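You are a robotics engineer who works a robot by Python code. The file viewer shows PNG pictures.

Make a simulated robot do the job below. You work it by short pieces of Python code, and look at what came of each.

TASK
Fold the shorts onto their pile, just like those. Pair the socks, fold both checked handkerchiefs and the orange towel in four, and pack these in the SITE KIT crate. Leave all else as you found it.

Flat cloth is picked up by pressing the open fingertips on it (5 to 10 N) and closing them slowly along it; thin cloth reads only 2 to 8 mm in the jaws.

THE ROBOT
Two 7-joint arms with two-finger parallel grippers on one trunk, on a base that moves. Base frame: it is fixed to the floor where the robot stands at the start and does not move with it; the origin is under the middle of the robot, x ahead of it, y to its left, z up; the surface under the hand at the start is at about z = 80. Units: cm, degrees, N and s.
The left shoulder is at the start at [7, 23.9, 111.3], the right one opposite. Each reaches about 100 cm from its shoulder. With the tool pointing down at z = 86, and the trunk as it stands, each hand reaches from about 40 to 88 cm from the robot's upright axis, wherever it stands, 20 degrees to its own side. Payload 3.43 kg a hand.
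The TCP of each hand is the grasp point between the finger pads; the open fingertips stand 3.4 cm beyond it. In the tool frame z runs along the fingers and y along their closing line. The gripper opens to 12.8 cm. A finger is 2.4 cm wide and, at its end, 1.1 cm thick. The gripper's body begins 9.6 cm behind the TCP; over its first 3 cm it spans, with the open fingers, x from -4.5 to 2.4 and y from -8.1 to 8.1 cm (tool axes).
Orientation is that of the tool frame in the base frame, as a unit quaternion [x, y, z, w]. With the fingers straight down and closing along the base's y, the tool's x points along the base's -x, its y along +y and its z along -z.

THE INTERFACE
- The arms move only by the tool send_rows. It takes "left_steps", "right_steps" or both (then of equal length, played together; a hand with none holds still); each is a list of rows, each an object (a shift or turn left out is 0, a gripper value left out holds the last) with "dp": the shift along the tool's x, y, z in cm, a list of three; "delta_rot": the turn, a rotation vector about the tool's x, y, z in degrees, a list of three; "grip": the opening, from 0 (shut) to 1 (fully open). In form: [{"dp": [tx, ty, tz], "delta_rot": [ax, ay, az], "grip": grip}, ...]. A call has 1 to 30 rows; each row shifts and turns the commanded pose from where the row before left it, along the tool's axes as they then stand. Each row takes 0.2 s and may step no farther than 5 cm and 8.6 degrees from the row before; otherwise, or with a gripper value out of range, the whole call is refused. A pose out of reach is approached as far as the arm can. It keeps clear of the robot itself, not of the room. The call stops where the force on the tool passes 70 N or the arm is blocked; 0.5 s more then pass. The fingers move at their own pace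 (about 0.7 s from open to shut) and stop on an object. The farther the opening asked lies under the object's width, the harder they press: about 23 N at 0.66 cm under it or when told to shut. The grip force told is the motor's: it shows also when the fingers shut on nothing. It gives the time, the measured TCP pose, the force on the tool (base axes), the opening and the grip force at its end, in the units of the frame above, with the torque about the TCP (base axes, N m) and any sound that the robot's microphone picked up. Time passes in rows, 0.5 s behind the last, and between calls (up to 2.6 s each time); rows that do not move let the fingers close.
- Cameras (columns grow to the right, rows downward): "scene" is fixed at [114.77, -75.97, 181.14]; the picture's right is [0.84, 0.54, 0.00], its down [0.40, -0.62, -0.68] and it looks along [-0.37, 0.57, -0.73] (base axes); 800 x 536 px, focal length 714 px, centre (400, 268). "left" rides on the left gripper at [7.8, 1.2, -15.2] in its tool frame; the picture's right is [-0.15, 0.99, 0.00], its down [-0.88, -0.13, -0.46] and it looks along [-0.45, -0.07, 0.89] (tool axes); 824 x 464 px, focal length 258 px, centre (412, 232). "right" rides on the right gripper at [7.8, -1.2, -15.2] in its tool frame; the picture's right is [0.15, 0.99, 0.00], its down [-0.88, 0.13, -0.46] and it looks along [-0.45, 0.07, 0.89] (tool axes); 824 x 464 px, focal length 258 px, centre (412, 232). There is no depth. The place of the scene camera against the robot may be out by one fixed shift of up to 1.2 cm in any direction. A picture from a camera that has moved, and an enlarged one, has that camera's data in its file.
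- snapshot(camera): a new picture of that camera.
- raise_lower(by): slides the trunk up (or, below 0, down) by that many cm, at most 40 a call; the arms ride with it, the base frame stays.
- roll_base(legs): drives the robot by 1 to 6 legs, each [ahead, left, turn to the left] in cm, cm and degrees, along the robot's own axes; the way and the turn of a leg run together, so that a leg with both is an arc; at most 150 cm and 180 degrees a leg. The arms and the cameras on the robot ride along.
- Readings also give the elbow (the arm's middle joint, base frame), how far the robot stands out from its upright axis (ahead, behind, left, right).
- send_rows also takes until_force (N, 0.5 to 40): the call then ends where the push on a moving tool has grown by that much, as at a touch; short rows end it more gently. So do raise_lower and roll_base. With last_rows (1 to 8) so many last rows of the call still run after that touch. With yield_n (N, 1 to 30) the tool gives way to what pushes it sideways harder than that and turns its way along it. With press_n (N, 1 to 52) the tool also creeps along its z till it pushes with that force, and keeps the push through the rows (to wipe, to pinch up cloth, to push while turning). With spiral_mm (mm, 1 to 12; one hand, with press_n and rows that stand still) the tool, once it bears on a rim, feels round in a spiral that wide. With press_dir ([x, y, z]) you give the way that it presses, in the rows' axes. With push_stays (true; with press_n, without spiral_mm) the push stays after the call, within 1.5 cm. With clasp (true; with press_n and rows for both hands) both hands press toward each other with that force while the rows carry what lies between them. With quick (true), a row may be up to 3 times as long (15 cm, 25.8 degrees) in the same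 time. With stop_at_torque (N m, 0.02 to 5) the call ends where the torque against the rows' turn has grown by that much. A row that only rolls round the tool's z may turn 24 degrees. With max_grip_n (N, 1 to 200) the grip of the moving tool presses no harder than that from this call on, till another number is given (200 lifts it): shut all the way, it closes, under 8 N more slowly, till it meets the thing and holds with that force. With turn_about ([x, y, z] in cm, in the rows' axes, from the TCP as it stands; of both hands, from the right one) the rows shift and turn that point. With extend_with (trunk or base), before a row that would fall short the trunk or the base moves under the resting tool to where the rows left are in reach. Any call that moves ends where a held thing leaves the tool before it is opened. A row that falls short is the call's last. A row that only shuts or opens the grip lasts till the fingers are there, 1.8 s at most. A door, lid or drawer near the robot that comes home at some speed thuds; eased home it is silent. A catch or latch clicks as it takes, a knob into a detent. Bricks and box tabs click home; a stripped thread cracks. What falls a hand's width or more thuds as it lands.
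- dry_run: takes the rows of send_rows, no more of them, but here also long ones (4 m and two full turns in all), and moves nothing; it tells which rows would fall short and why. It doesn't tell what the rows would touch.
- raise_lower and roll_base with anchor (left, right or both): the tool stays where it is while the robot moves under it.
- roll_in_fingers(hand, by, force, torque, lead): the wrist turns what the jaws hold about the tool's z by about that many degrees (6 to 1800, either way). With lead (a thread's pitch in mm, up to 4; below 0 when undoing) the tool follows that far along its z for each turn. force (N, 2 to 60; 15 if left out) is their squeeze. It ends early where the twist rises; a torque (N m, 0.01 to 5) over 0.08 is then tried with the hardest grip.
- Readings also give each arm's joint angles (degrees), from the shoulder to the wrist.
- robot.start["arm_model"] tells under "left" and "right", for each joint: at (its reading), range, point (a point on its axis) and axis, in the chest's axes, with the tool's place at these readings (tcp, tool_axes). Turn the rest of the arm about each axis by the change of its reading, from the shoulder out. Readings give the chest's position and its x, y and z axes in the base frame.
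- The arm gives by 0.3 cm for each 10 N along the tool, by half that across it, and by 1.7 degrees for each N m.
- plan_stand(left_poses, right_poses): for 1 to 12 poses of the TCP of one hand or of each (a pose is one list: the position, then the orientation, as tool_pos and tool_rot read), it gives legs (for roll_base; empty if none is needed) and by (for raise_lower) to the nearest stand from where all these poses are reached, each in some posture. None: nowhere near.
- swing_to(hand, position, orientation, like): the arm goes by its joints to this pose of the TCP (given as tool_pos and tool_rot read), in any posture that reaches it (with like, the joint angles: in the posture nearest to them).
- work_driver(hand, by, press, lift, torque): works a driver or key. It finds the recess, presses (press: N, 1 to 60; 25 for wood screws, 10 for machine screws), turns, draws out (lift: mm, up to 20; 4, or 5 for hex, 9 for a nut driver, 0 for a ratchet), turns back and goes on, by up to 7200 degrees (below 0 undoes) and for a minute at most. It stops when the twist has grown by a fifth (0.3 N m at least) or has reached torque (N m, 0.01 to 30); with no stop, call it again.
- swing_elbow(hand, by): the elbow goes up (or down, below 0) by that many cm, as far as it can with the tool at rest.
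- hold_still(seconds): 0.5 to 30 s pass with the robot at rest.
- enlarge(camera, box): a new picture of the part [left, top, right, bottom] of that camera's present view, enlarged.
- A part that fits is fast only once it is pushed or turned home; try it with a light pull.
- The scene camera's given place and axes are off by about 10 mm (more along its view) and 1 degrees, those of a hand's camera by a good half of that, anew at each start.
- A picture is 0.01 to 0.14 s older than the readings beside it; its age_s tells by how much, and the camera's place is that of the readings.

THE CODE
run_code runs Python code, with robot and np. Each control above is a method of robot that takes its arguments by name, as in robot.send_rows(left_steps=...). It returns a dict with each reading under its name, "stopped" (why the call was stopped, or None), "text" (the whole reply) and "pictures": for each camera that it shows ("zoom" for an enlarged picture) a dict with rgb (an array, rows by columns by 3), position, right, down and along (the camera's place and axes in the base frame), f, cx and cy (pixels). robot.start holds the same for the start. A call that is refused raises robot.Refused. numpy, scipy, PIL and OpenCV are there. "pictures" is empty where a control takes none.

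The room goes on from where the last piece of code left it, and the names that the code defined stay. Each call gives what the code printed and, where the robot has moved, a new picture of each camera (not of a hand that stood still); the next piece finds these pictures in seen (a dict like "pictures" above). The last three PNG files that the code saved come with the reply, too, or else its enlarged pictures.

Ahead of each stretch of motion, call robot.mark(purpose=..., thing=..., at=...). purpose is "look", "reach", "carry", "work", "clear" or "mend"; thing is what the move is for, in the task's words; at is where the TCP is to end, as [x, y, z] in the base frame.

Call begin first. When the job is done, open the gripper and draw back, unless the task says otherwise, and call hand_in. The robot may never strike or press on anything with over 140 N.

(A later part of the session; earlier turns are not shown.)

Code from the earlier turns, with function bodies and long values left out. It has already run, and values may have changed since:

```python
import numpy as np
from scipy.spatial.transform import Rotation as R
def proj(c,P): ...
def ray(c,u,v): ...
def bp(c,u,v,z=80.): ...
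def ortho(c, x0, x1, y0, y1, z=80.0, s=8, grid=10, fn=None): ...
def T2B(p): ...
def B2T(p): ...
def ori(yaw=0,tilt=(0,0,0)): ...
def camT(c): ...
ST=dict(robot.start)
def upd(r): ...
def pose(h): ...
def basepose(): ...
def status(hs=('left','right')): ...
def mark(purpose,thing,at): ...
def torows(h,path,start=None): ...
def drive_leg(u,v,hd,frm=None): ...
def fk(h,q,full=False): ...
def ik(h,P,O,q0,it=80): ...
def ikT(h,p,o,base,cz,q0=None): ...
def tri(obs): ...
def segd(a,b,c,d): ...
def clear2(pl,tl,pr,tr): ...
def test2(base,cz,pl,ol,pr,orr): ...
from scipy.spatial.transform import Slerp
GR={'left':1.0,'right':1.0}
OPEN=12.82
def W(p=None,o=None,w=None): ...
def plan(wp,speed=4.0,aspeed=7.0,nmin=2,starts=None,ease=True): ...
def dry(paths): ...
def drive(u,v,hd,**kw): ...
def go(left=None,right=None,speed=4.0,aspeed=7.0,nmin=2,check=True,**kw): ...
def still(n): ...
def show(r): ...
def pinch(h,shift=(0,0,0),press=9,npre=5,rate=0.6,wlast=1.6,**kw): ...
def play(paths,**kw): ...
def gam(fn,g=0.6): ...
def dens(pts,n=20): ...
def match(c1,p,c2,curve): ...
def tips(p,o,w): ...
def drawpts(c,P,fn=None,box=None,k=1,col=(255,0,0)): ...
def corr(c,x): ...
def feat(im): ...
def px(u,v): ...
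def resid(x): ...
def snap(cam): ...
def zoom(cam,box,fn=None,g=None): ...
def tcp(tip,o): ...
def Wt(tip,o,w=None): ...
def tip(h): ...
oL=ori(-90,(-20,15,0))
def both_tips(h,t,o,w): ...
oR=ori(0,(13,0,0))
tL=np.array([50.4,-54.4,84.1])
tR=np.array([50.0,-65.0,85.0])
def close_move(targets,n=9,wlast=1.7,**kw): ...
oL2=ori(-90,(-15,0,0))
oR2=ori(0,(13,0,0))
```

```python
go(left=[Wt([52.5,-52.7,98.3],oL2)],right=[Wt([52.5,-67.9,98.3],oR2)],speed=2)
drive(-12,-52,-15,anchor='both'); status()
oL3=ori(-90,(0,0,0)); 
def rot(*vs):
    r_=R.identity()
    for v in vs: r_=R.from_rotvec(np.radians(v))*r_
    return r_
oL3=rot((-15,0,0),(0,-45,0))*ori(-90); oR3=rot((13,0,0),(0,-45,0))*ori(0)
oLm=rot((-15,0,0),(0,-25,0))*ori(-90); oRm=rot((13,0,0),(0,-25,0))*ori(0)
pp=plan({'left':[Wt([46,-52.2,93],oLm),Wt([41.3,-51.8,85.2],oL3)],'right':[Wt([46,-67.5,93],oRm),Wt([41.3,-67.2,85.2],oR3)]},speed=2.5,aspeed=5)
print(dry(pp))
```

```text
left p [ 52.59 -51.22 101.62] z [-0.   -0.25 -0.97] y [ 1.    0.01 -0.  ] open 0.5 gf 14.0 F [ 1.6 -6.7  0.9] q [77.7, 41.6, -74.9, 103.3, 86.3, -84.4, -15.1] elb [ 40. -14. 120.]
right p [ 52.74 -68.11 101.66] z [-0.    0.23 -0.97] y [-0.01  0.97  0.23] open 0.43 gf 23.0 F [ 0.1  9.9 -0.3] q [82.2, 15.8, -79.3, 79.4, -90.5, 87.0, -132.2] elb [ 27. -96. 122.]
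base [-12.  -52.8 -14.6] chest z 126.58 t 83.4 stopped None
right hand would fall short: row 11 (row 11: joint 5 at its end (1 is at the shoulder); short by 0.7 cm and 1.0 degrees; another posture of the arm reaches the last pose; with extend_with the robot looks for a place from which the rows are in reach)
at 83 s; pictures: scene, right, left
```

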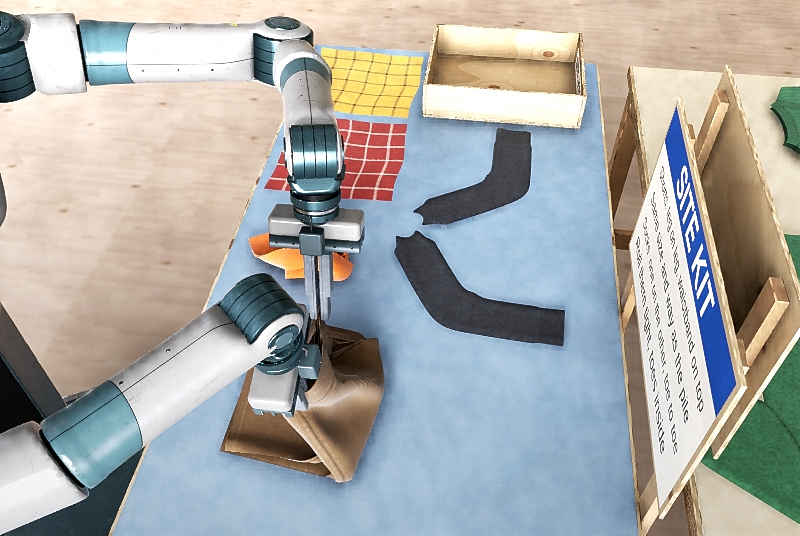

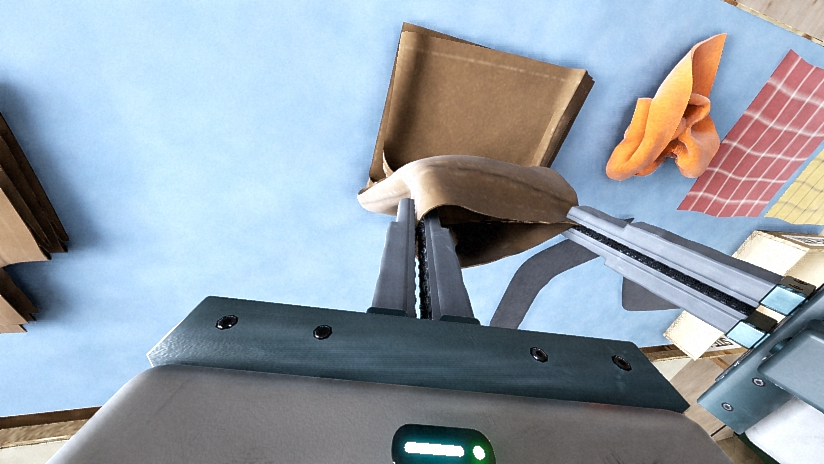

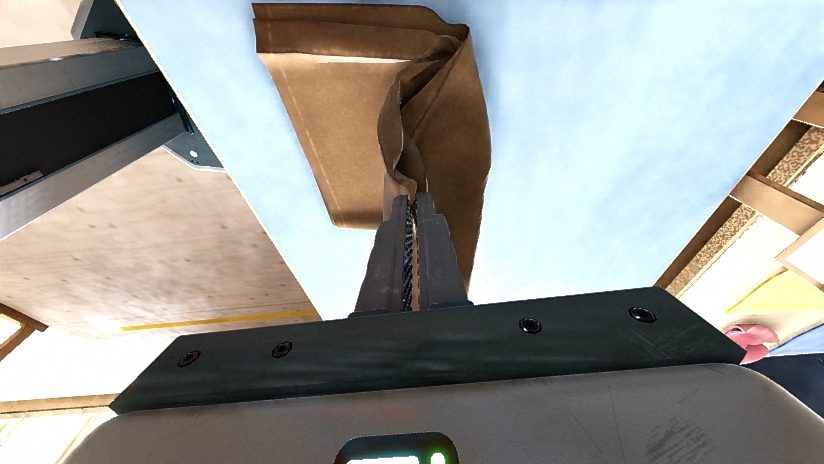

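```python
print(tip('left'),tip('right'))
oL3=rot((-15,0,0),(0,-38,0))*ori(-90); oR3=rot((13,0,0),(0,-38,0))*ori(0)
mark('work','shorts',tcp([41,-52.3,85],oL3))
go(left=[Wt([46,-52.5,93],oLm),Wt([41.0,-52.3,85.0],oL3)],right=[Wt([46,-66.9,93],oRm),Wt([41.0,-66.7,85.0],oR3)],speed=2.5,aspeed=5)
status()
zl=zoom('left',[260,40,570,290],'a.png',.6);zr=zoom('right',[290,130,620,320],'b.png',.7);zs=zoom('scene',[190,280,430,500],'c.png',.8)
```

```text
[ 52.5824365  -52.08658244  98.33116086] [ 52.73199876 -67.34000305  98.34808292]
left p [ 38.94 -51.47  87.54] z [ 0.59 -0.26 -0.76] y [ 0.79 -0.    0.61] open 0.5 gf 13.5 F [4.1 6.4 3.4] q [55.6, 41.1, -94.6, 137.8, 11.9, -90.0, 16.0] elb [ 35. -13. 107.]
right p [ 39.   -67.45  87.62] z [ 0.6   0.23 -0.77] y [-0.14  0.97  0.18] open 0.43 gf 23.2 F [ 0.5 -0.9  1.9] q [59.1, 32.8, -91.2, 126.0, -156.9, 71.0, -99.7] elb [  15. -105.  107.]
base [-12.  -52.8 -14.6] chest z 126.58 t 86.2 stopped None
at 86 s; pictures: scene, right, left, a.png, b.png, c.png
```

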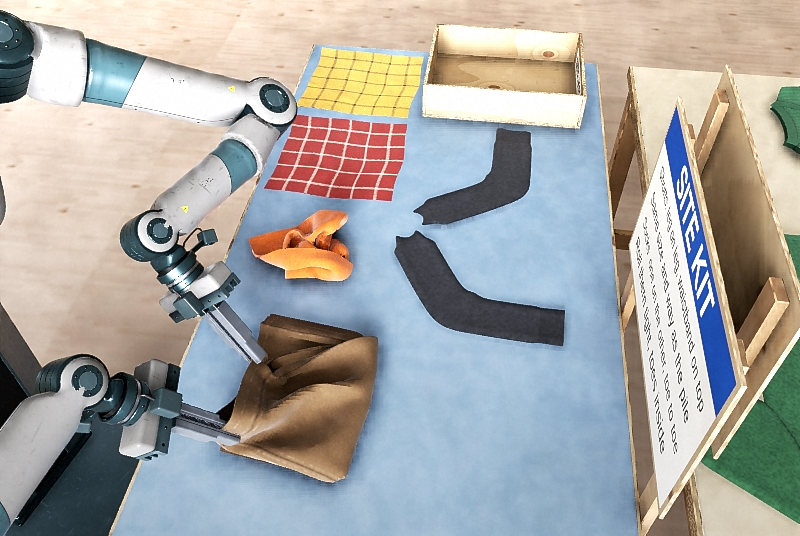

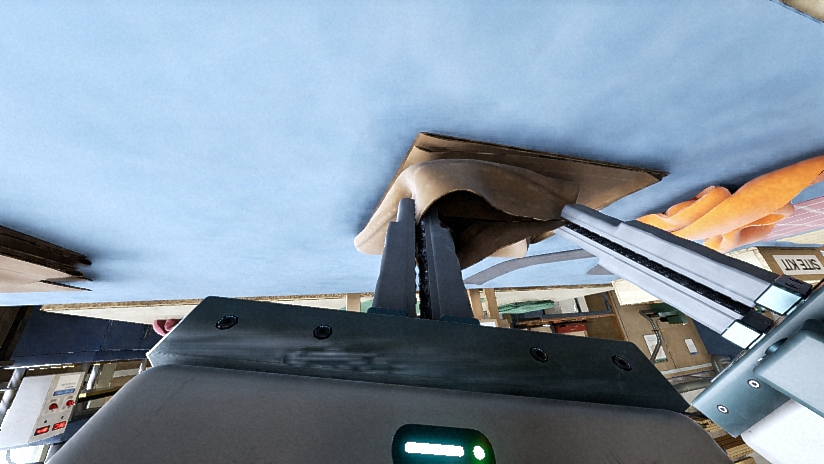

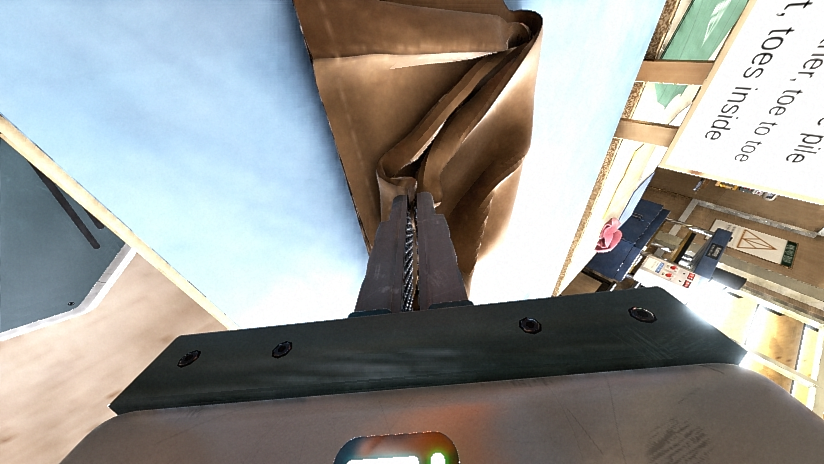

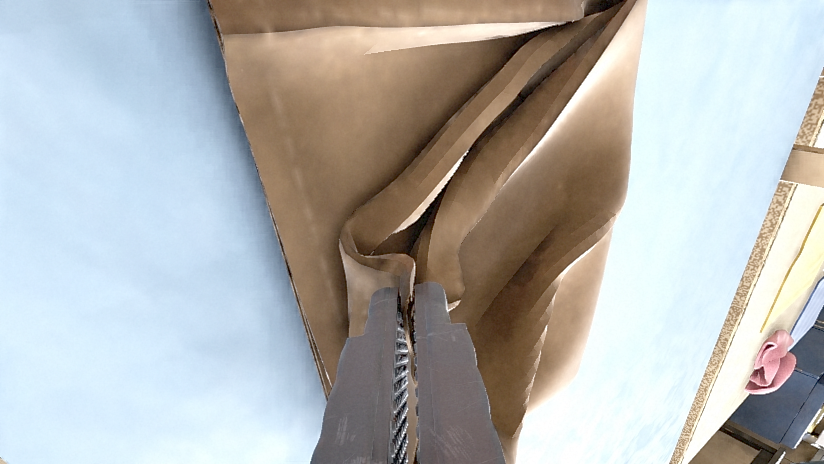

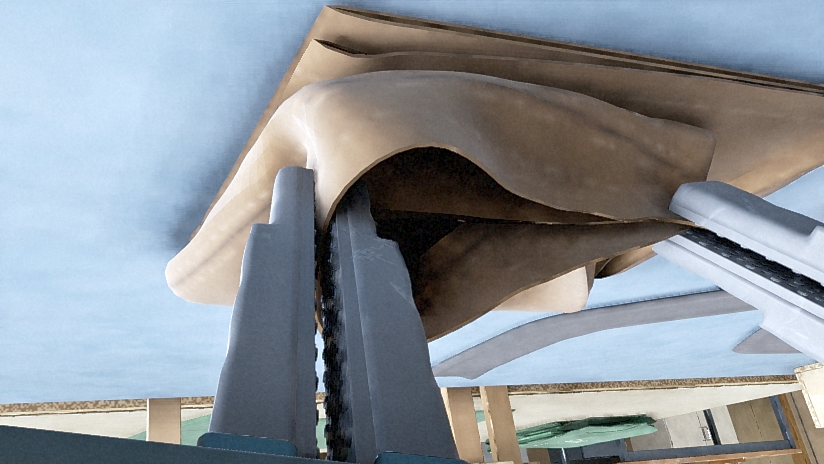

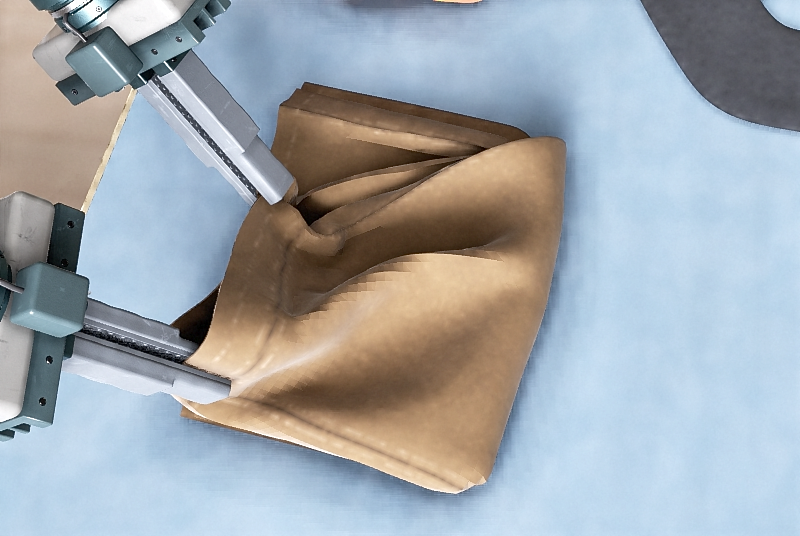

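```python
t=tip('right'); zR=oR3.apply([0,0,1])
mark('clear','shorts',tcp(t-9*zR,oR3))
go(right=[Wt(t+[0,-.3,-.3],oR3,2.2),Wt(t-3*zR+[-1,-.3,-.8],oR3,2.2),Wt(t-9*zR+[-1,0,0],oR3,2.2)],speed=2,nmin=7)
zs=zoom('scene',[190,280,430,500],'a.png',.8)
mark('work','shorts',tcp([39.3,-50.3,84.2],oL3))
go(left=[Wt([39.3,-50.3,84.2],oL3)],speed=1.2)
status()
zl=zoom('left',[260,0,600,290],'b.png',.6);zs=zoom('scene',[190,280,430,500],'c.png',.8)
```

```text
left p [ 37.36 -49.39  86.74] z [ 0.59 -0.26 -0.76] y [ 0.79 -0.    0.61] open 0.5 gf 13.9 F [3.9 6.3 2.9] q [53.3, 43.8, -95.9, 140.1, 8.5, -89.6, 16.3] elb [ 33. -11. 106.]
right p [ 32.56 -69.45  94.47] z [ 0.6   0.23 -0.77] y [-0.14  0.97  0.18] open 2.23 gf 0.0 F [ 0.  -0.4  1.1] q [62.0, 37.8, -88.9, 142.0, -153.6, 81.5, -96.0] elb [  14. -108.  110.]
base [-12.  -52.8 -14.6] chest z 126.58 t 90.6 stopped None
at 91 s; pictures: scene, right, left, a.png, b.png, c.png
```

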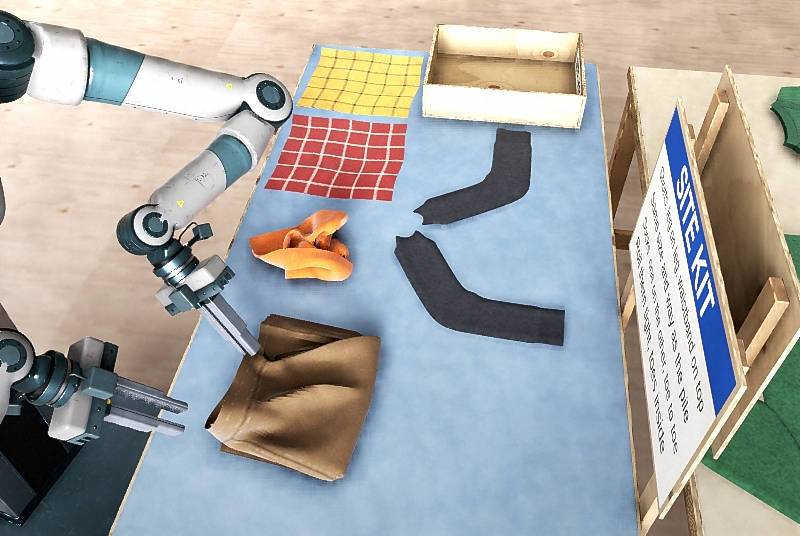

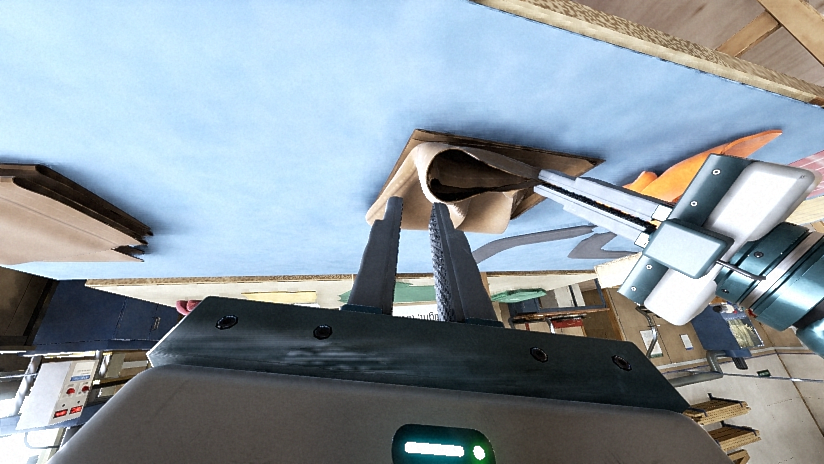

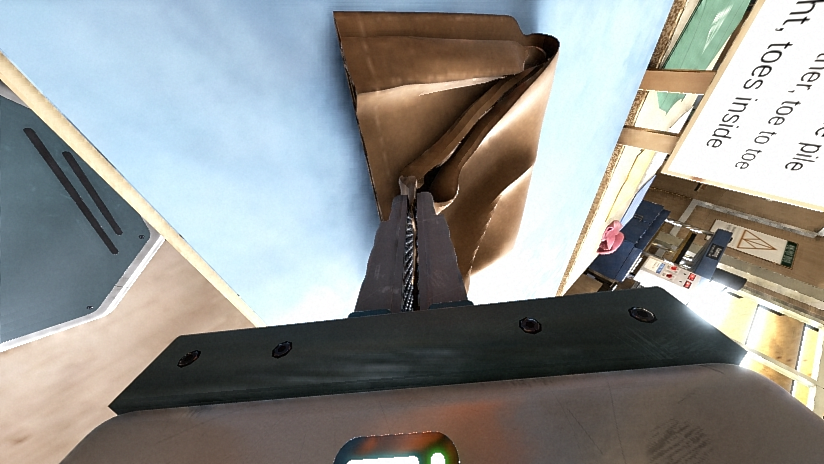

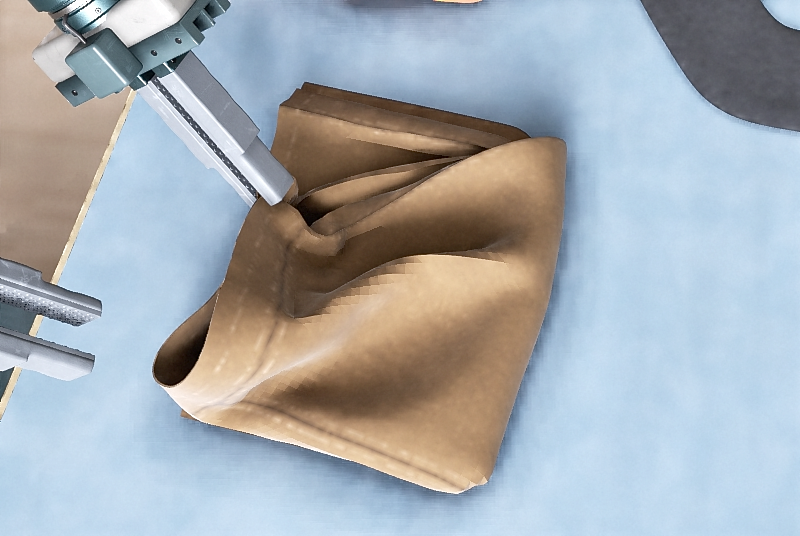

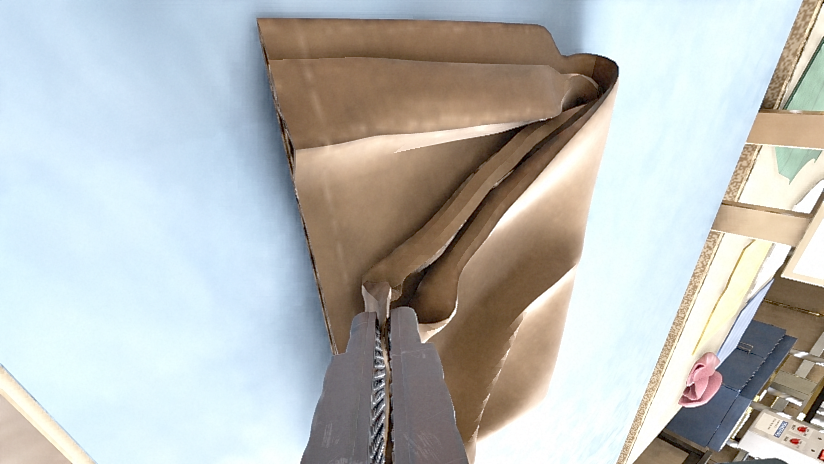

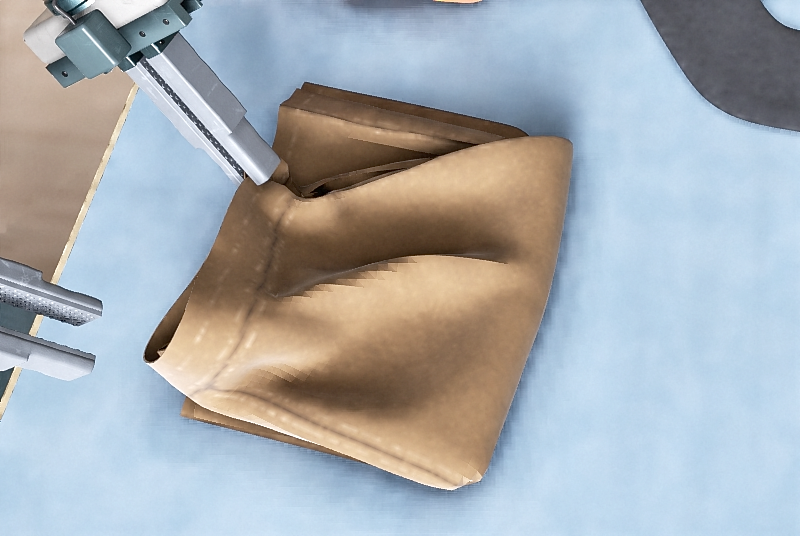

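```python
zL=oL3.apply([0,0,1]); t=np.array([39.7,-51.0,83.4])
mark('clear','shorts',[48,-48,100])
go(left=[Wt(t,oL3),Wt(t+[0,0,0.2],oL3,3.0),Wt(t-5*zL+[0,0,1],oL3,4),Wt([41,-47,94],rot((-10,0,0),(0,-20,0))*ori(-90),6),W([50,-47,99],ori(-90,(-8,0,0)),8)],speed=2.5,aspeed=6)
status()
zs=zoom('scene',[190,280,430,500],'c.png',.8); zr=zoom('right',[330,110,630,280],'b.png',.7)
ortho(snap('left'),28,70,-80,-32,z=83,s=16,grid=5,fn='a.png')
```

```text
DRY: left hand would fall short: row 4, 5 (row 4: joint 4 at its end (1 is at the shoulder); short by 2.5 cm and 0.0 degrees; another posture of the arm reaches the last pose; with extend_with the robot looks for a place from which the rows are in reach)
Traceback (most recent call last):
  File "code39", line 4, in <module>
    go(left=[Wt(t,oL3),Wt(t+[0,0,0.2],oL3,3.0),Wt(t-5*zL+[0,0,1],oL3,4),Wt([41,-47,94],rot((-10,0,0),(0,-20,0))*ori(-90),6),W([50,-47,99],ori(-90,(-8,0,0)),8)],speed=2.5,aspeed=6)
    ~~^^^^^^^^^^^^^^^^^^^^^^^^^^^^^^^^^^^^^^^^^^^^^^^^^^^^^^^^^^^^^^^^^^^^^^^^^^^^^^^^^^^^^^^^^^^^^^^^^^^^^^^^^^^^^^^^^^^^^^^^^^^^^^^^^^^^^^^^^^^^^^^^^^^^^^^^^^^^^^^^^^^^^^^^^^^^^
  File "code9", line 8, in go
    if 'every row is in reach' not in tx or 'short' in tx: print('DRY:',tx); raise RuntimeError('dry run')
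                                                                             ^^^^^^^^^^^^^^^^^^^^^^^^^^^^^
RuntimeError: dry run
at 91 s; pictures: scene
```

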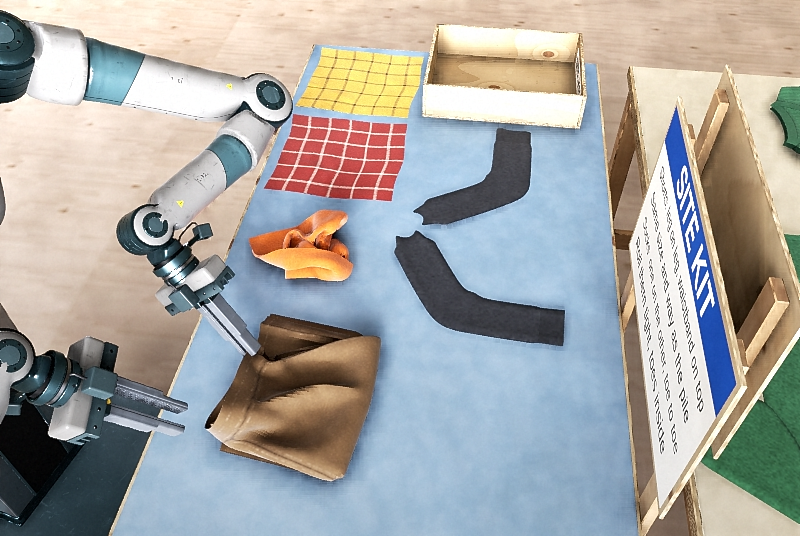

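```python
go(left=[Wt(t,oL3),Wt(t+[0,0,0.2],oL3,3.0),Wt([37,-48.8,86],rot((-13,0,0),(0,-26,0))*ori(-90),3.5),Wt([39,-47,93],rot((-10,0,0),(0,-12,0))*ori(-90),6),W([50,-47,99],ori(-90,(-8,0,0)),8)],speed=2.5,aspeed=6)
status()
zs=zoom('scene',[190,280,430,500],'c.png',.8); zr=zoom('right',[330,110,630,280],'b.png',.7)
ortho(snap('left'),28,70,-80,-32,z=83,s=16,grid=5,fn='a.png')
```

```text
left p [ 49.96 -46.86  98.98] z [ 0.01 -0.15 -0.99] y [ 1.   -0.    0.01] open 8.1 gf 0.1 F [1.8 4.3 2. ] q [76.5, 45.4, -77.6, 109.3, 83.2, -87.3, -13.3] elb [ 39. -11. 120.]
right p [ 32.56 -69.42  94.48] z [ 0.6   0.23 -0.77] y [-0.14  0.97  0.18] open 2.23 gf 0.1 F [-0.3 -0.5  1.5] q [62.0, 37.8, -88.9, 142.2, -153.6, 81.6, -96.0] elb [  14. -108.  110.]
base [-12.  -52.8 -14.6] chest z 126.56 t 93.9 stopped None
at 94 s; pictures: scene, left, c.png, b.png, a.png
```

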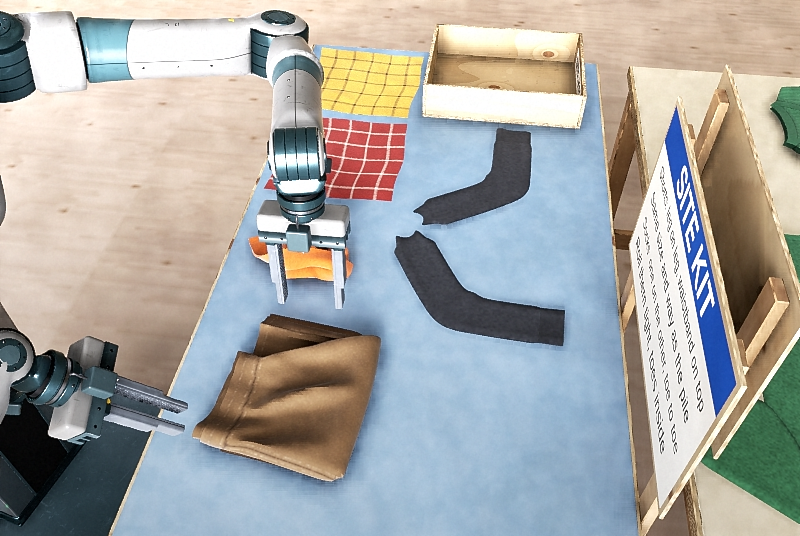

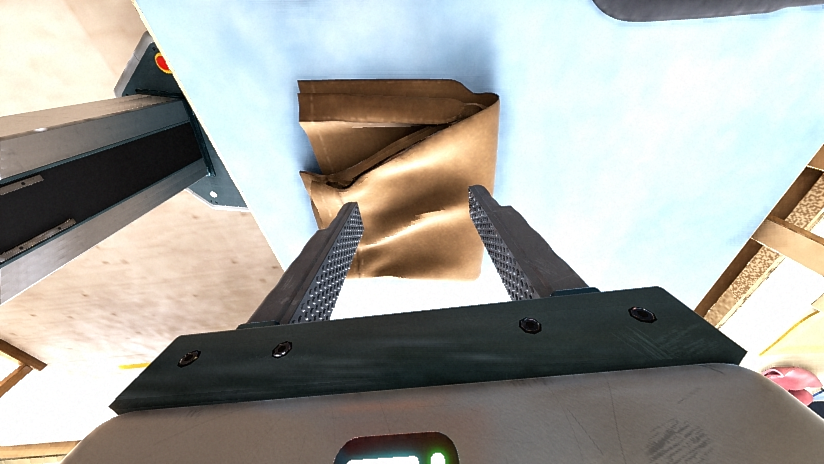

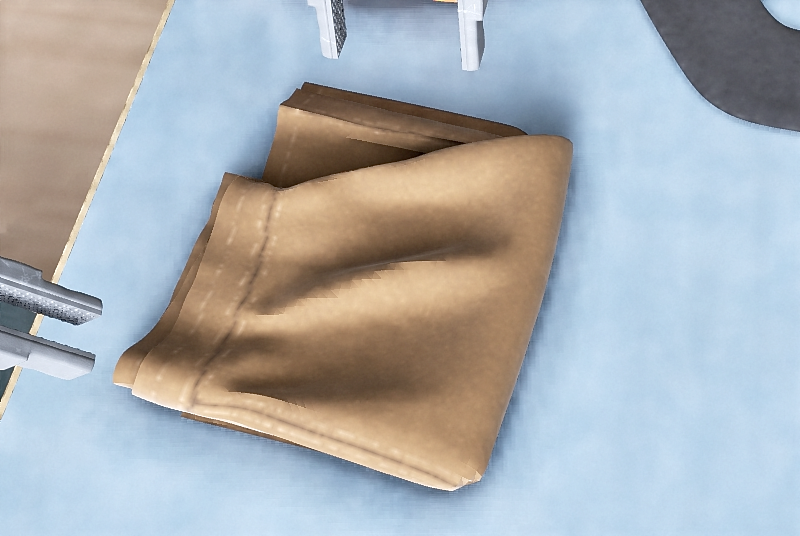

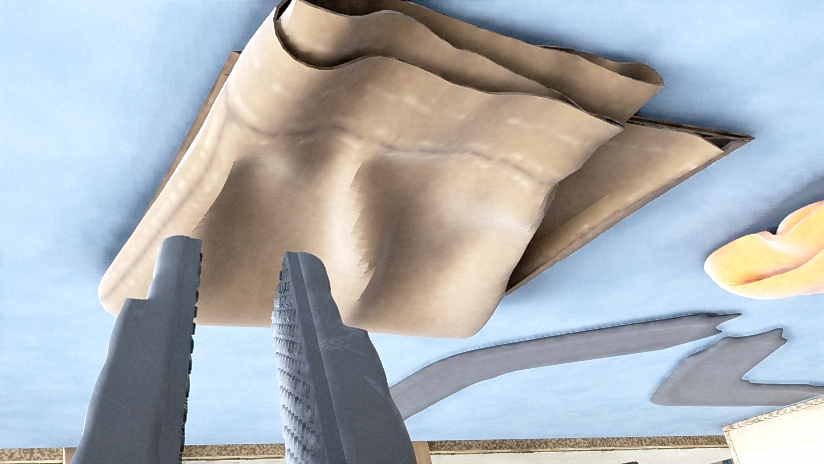

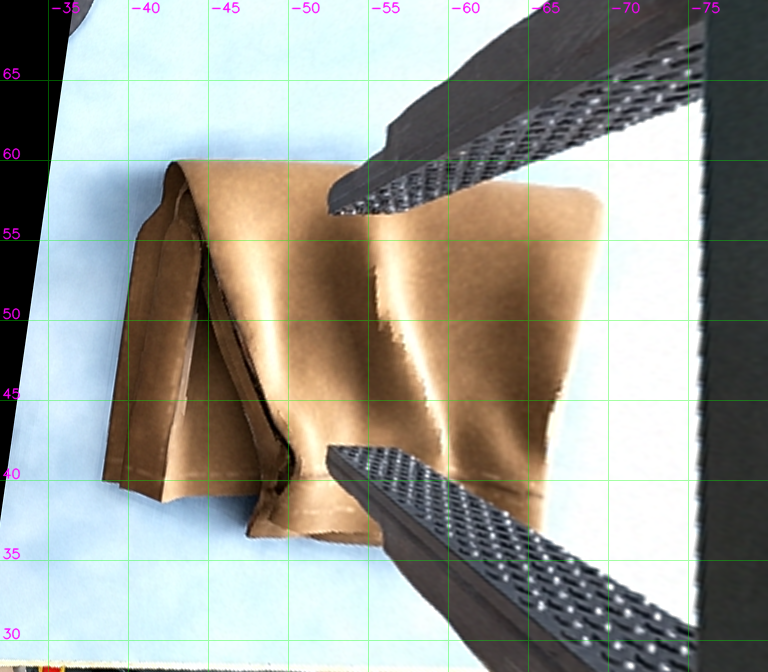

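```python
oL=ori(-94,(-10,0,0)); oR=ori(-94,(8,0,0))
tL=np.array([56.9,-48.3,81.6]); tR=np.array([55.3,-65.3,81.6])
mark('reach','shorts',tcp(tL,oL))
go(left=[Wt([54,-47.3,93],oL,7.6),Wt(tL+[0,1.2,7],oL,7.6)],right=[Wt([46,-68,94],rot((10,0,0),(0,-15,0))*ori(-50),5),Wt(tR+[0,-1,7],oR,7.6)],speed=3.5)
status()
zl=zoom('left',[300,80,560,260],'a.png',.6);zr=zoom('right',[290,90,550,280],'b.png',.7)
drawpts(zl,both_tips('left',tL,oL,7.6),'a.png');drawpts(zr,both_tips('right',tR,oR,7.6),'b.png');gam('a.png',.7);gam('b.png',.7)
ortho(snap('scene'),28,70,-80,-32,z=83,s=16,grid=5,fn='c.png')
```

```text
left p [ 56.88 -46.45  91.92] z [ 0.   -0.17 -0.99] y [ 1.   -0.07  0.01] open 7.81 gf 0.0 F [1.8 4.4 1.8] q [72.3, 42.2, -79.5, 93.3, 81.0, -80.3, -29.8] elb [ 39. -14. 117.]
right p [ 55.38 -66.76  92.01] z [-0.    0.13 -0.99] y [ 1.   -0.07 -0.01] open 7.45 gf 0.1 F [-0.3 -2.2 -2.7] q [68.3, 6.9, -67.2, 68.4, -111.9, 94.1, -45.0] elb [ 27. -89. 112.]
base [-12.  -52.8 -14.6] chest z 126.51 t 98.9 stopped None
at 99 s; pictures: scene, right, left, a.png, b.png, c.png
```

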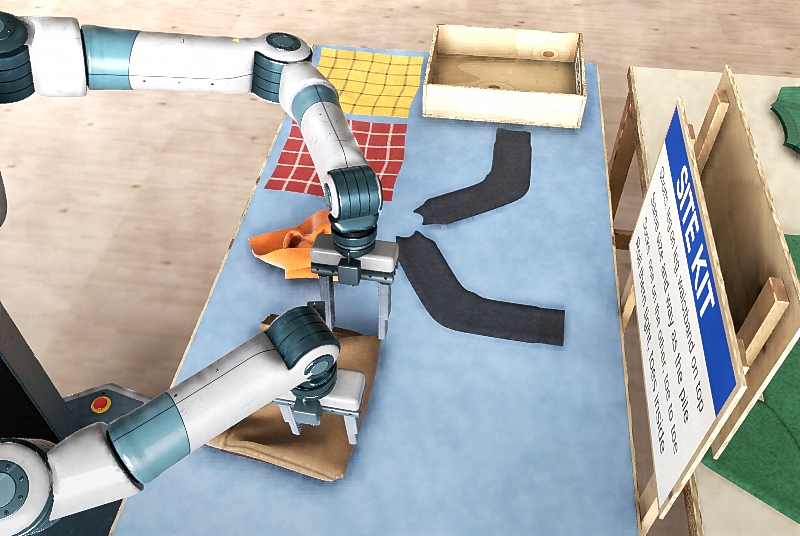

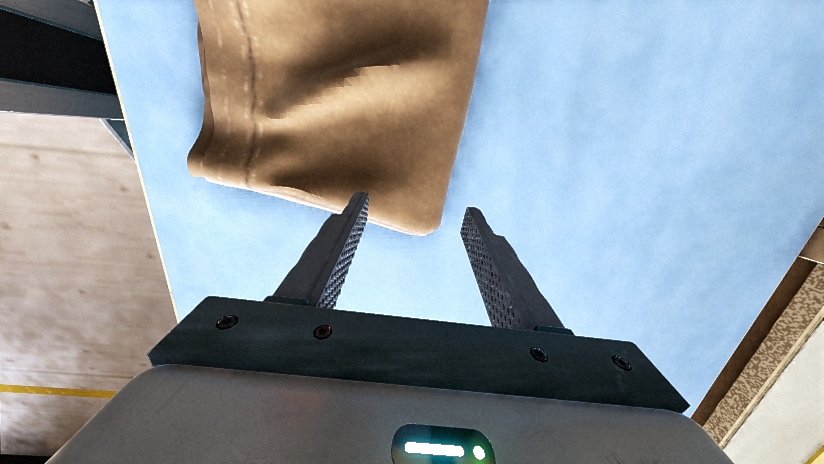

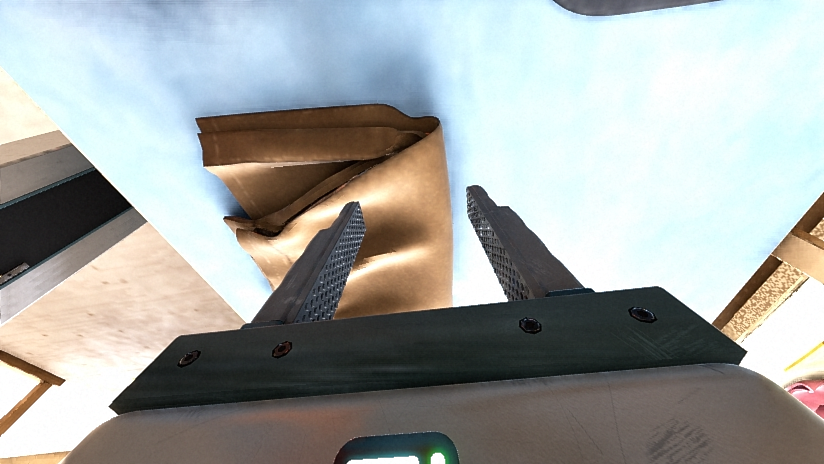

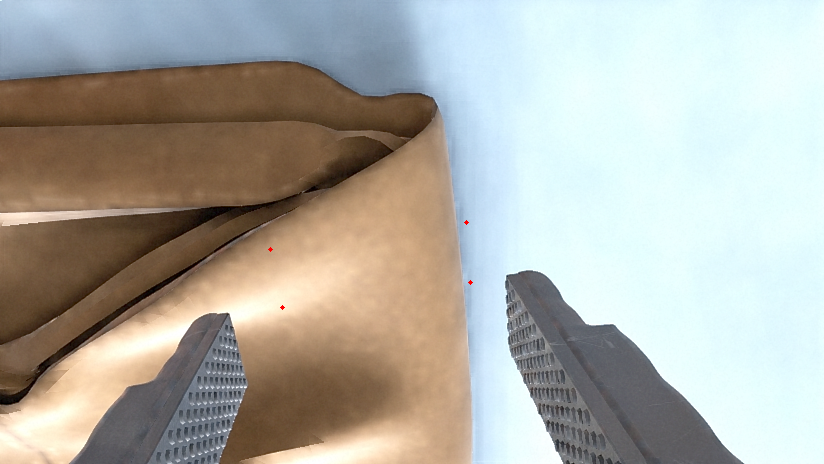

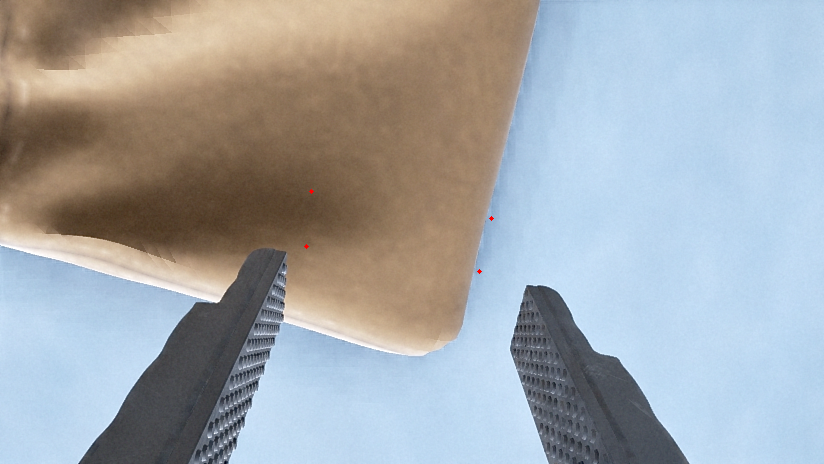

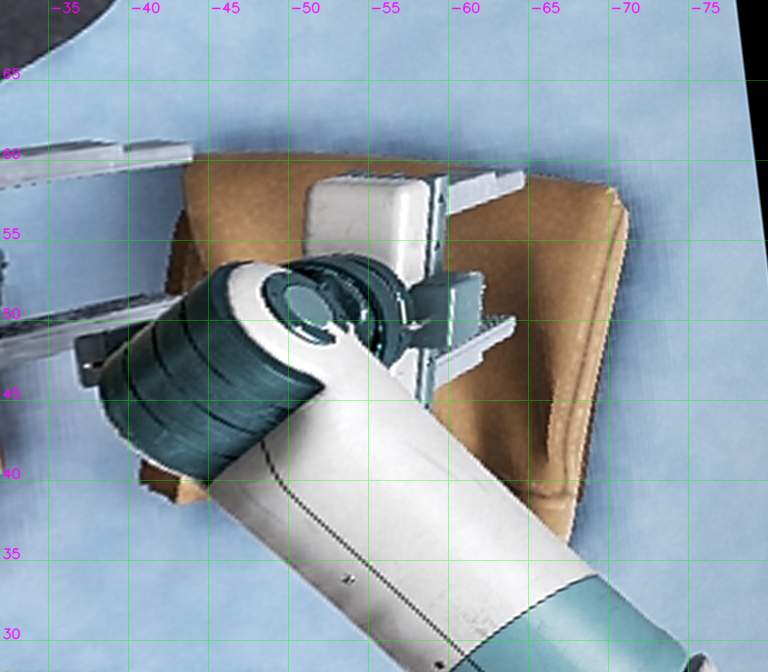

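```python
oL=rot((-10,0,0),(0,9,0))*ori(-94); oR=rot((8,0,0),(0,9,0))*ori(-94)
tL=np.array([57.5,-48.5,81.35]); tR=np.array([55.9,-65.3,81.3])
go(left=[Wt(tL+[0.3,.5,3.5],oL,9),Wt(tL+[0,0,1.2],oL,9)],right=[Wt(tR+[.3,-.4,3.5],oR,9),Wt(tR+[0,0,1.2],oR,9)],speed=2)
F0={h:B2T(ST[h+'_wrist_force']) for h in GR}
go(left=[Wt(tL,oL)],right=[Wt(tR,oR)],speed=.4,until_force=7)
status(); print(F0, tip('left'),tip('right'))
zl=zoom('left',[300,80,560,260],'a.png',.6);zr=zoom('right',[290,90,550,280],'b.png',.7)
```

```text
left p [ 58.06 -47.94  84.65] z [-0.16 -0.18 -0.97] y [ 0.99 -0.07 -0.15] open 9.0 gf 0.0 F [-0.3 -0.5  0.5] q [68.0, 35.0, -80.6, 76.3, 86.6, -79.3, -39.9] elb [ 40. -18. 113.]
right p [ 56.45 -65.76  84.6 ] z [-0.16  0.14 -0.98] y [ 0.98 -0.07 -0.17] open 8.93 gf 0.0 F [-0.1  0.   0.6] q [67.2, -2.2, -69.6, 44.2, -109.6, 91.2, -56.9] elb [ 29. -83. 111.]
base [-12.  -52.8 -14.6] chest z 126.68 t 102.3 stopped None
{'left': array([1.64210409, 3.75812375, 1.8       ]), 'right': array([ 0.22401144, -1.64918734, -3.3       ])} [ 57.52737941 -48.53372339  81.34511554] [ 55.92110824 -65.28190756  81.27496305]
at 102 s; pictures: scene, right, left, a.png, b.png
```

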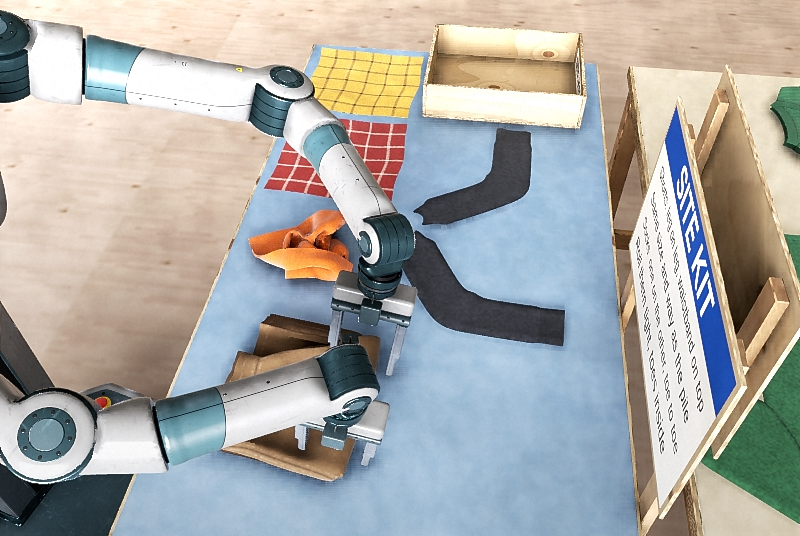

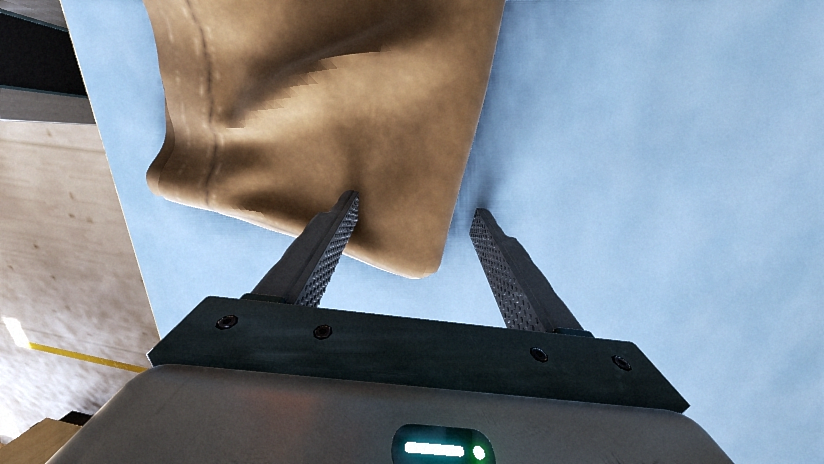

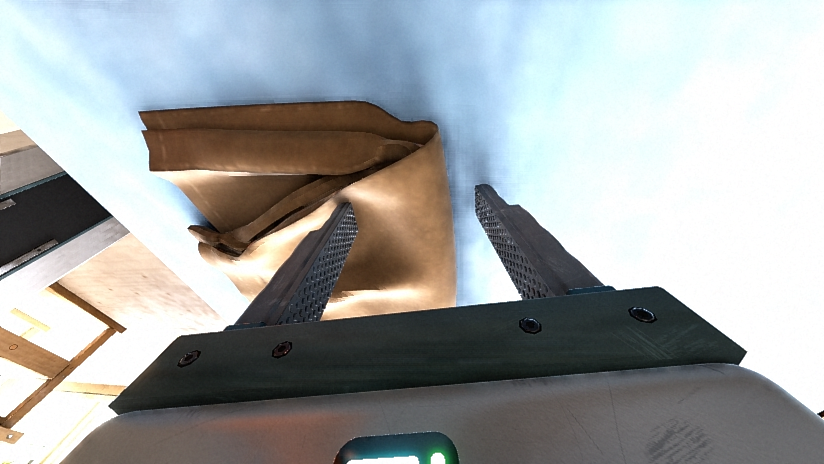

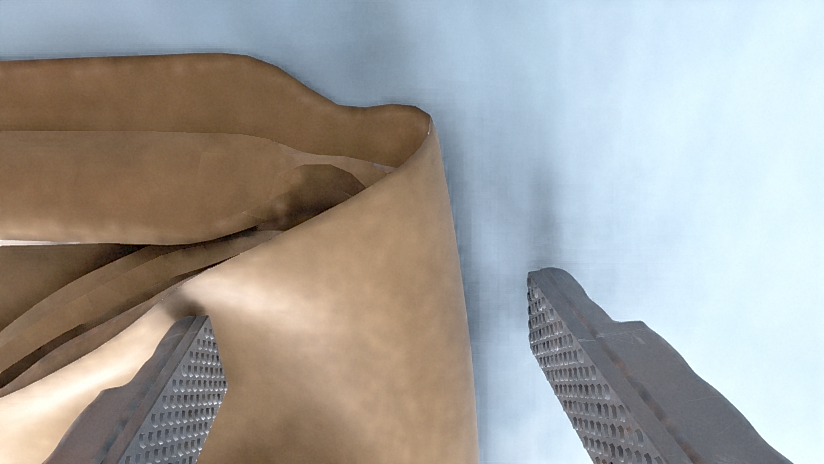

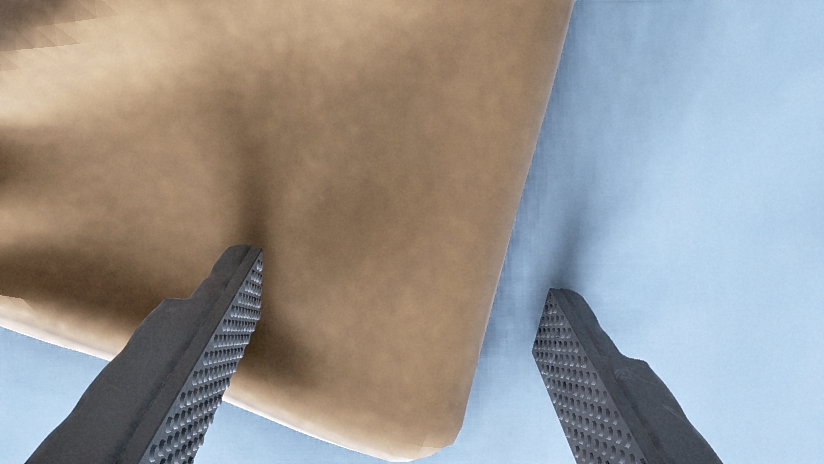

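```python
close_move({'left':(tcp([53.9,-48.3,81.25],oL),oL),'right':(tcp([52.3,-65.1,81.25],oR),oR)},n=12,wlast=2.4)
status()
zl=zoom('left',[250,80,560,260],'a.png',.6);zr=zoom('right',[290,90,550,280],'b.png',.7);zs=zoom('scene',[190,280,430,500],'c.png',.8)
```

```text
NOTE ['stopped in row 12 (right hand): the held thing left the tool; the commanded pose is now the measured one']
STOPPED stopped in row 12 (right hand): the held thing left the tool; the commanded pose is now the measured one
left p [ 54.5  -47.66  84.75] z [-0.15 -0.17 -0.97] y [ 0.99 -0.07 -0.14] open 2.27 gf 2.2 F [ 1.5 -1.7  1.9] q [66.8, 38.2, -80.8, 85.5, 84.6, -78.9, -34.0] elb [ 39. -16. 113.]
right p [ 52.83 -65.49  84.82] z [-0.15  0.14 -0.98] y [ 0.98 -0.07 -0.16] open 2.38 gf 4.0 F [0.8 0.8 1.9] q [63.9, 3.1, -68.6, 58.9, -110.7, 94.2, -48.5] elb [ 27. -86. 109.]
base [-12.  -52.8 -14.6] chest z 126.62 t 106.0 stopped stopped in row 12 (right hand): the held thing left the tool; the commanded pose is now the measured one
at 106 s; pictures: scene, right, left, a.png, b.png, c.png
```

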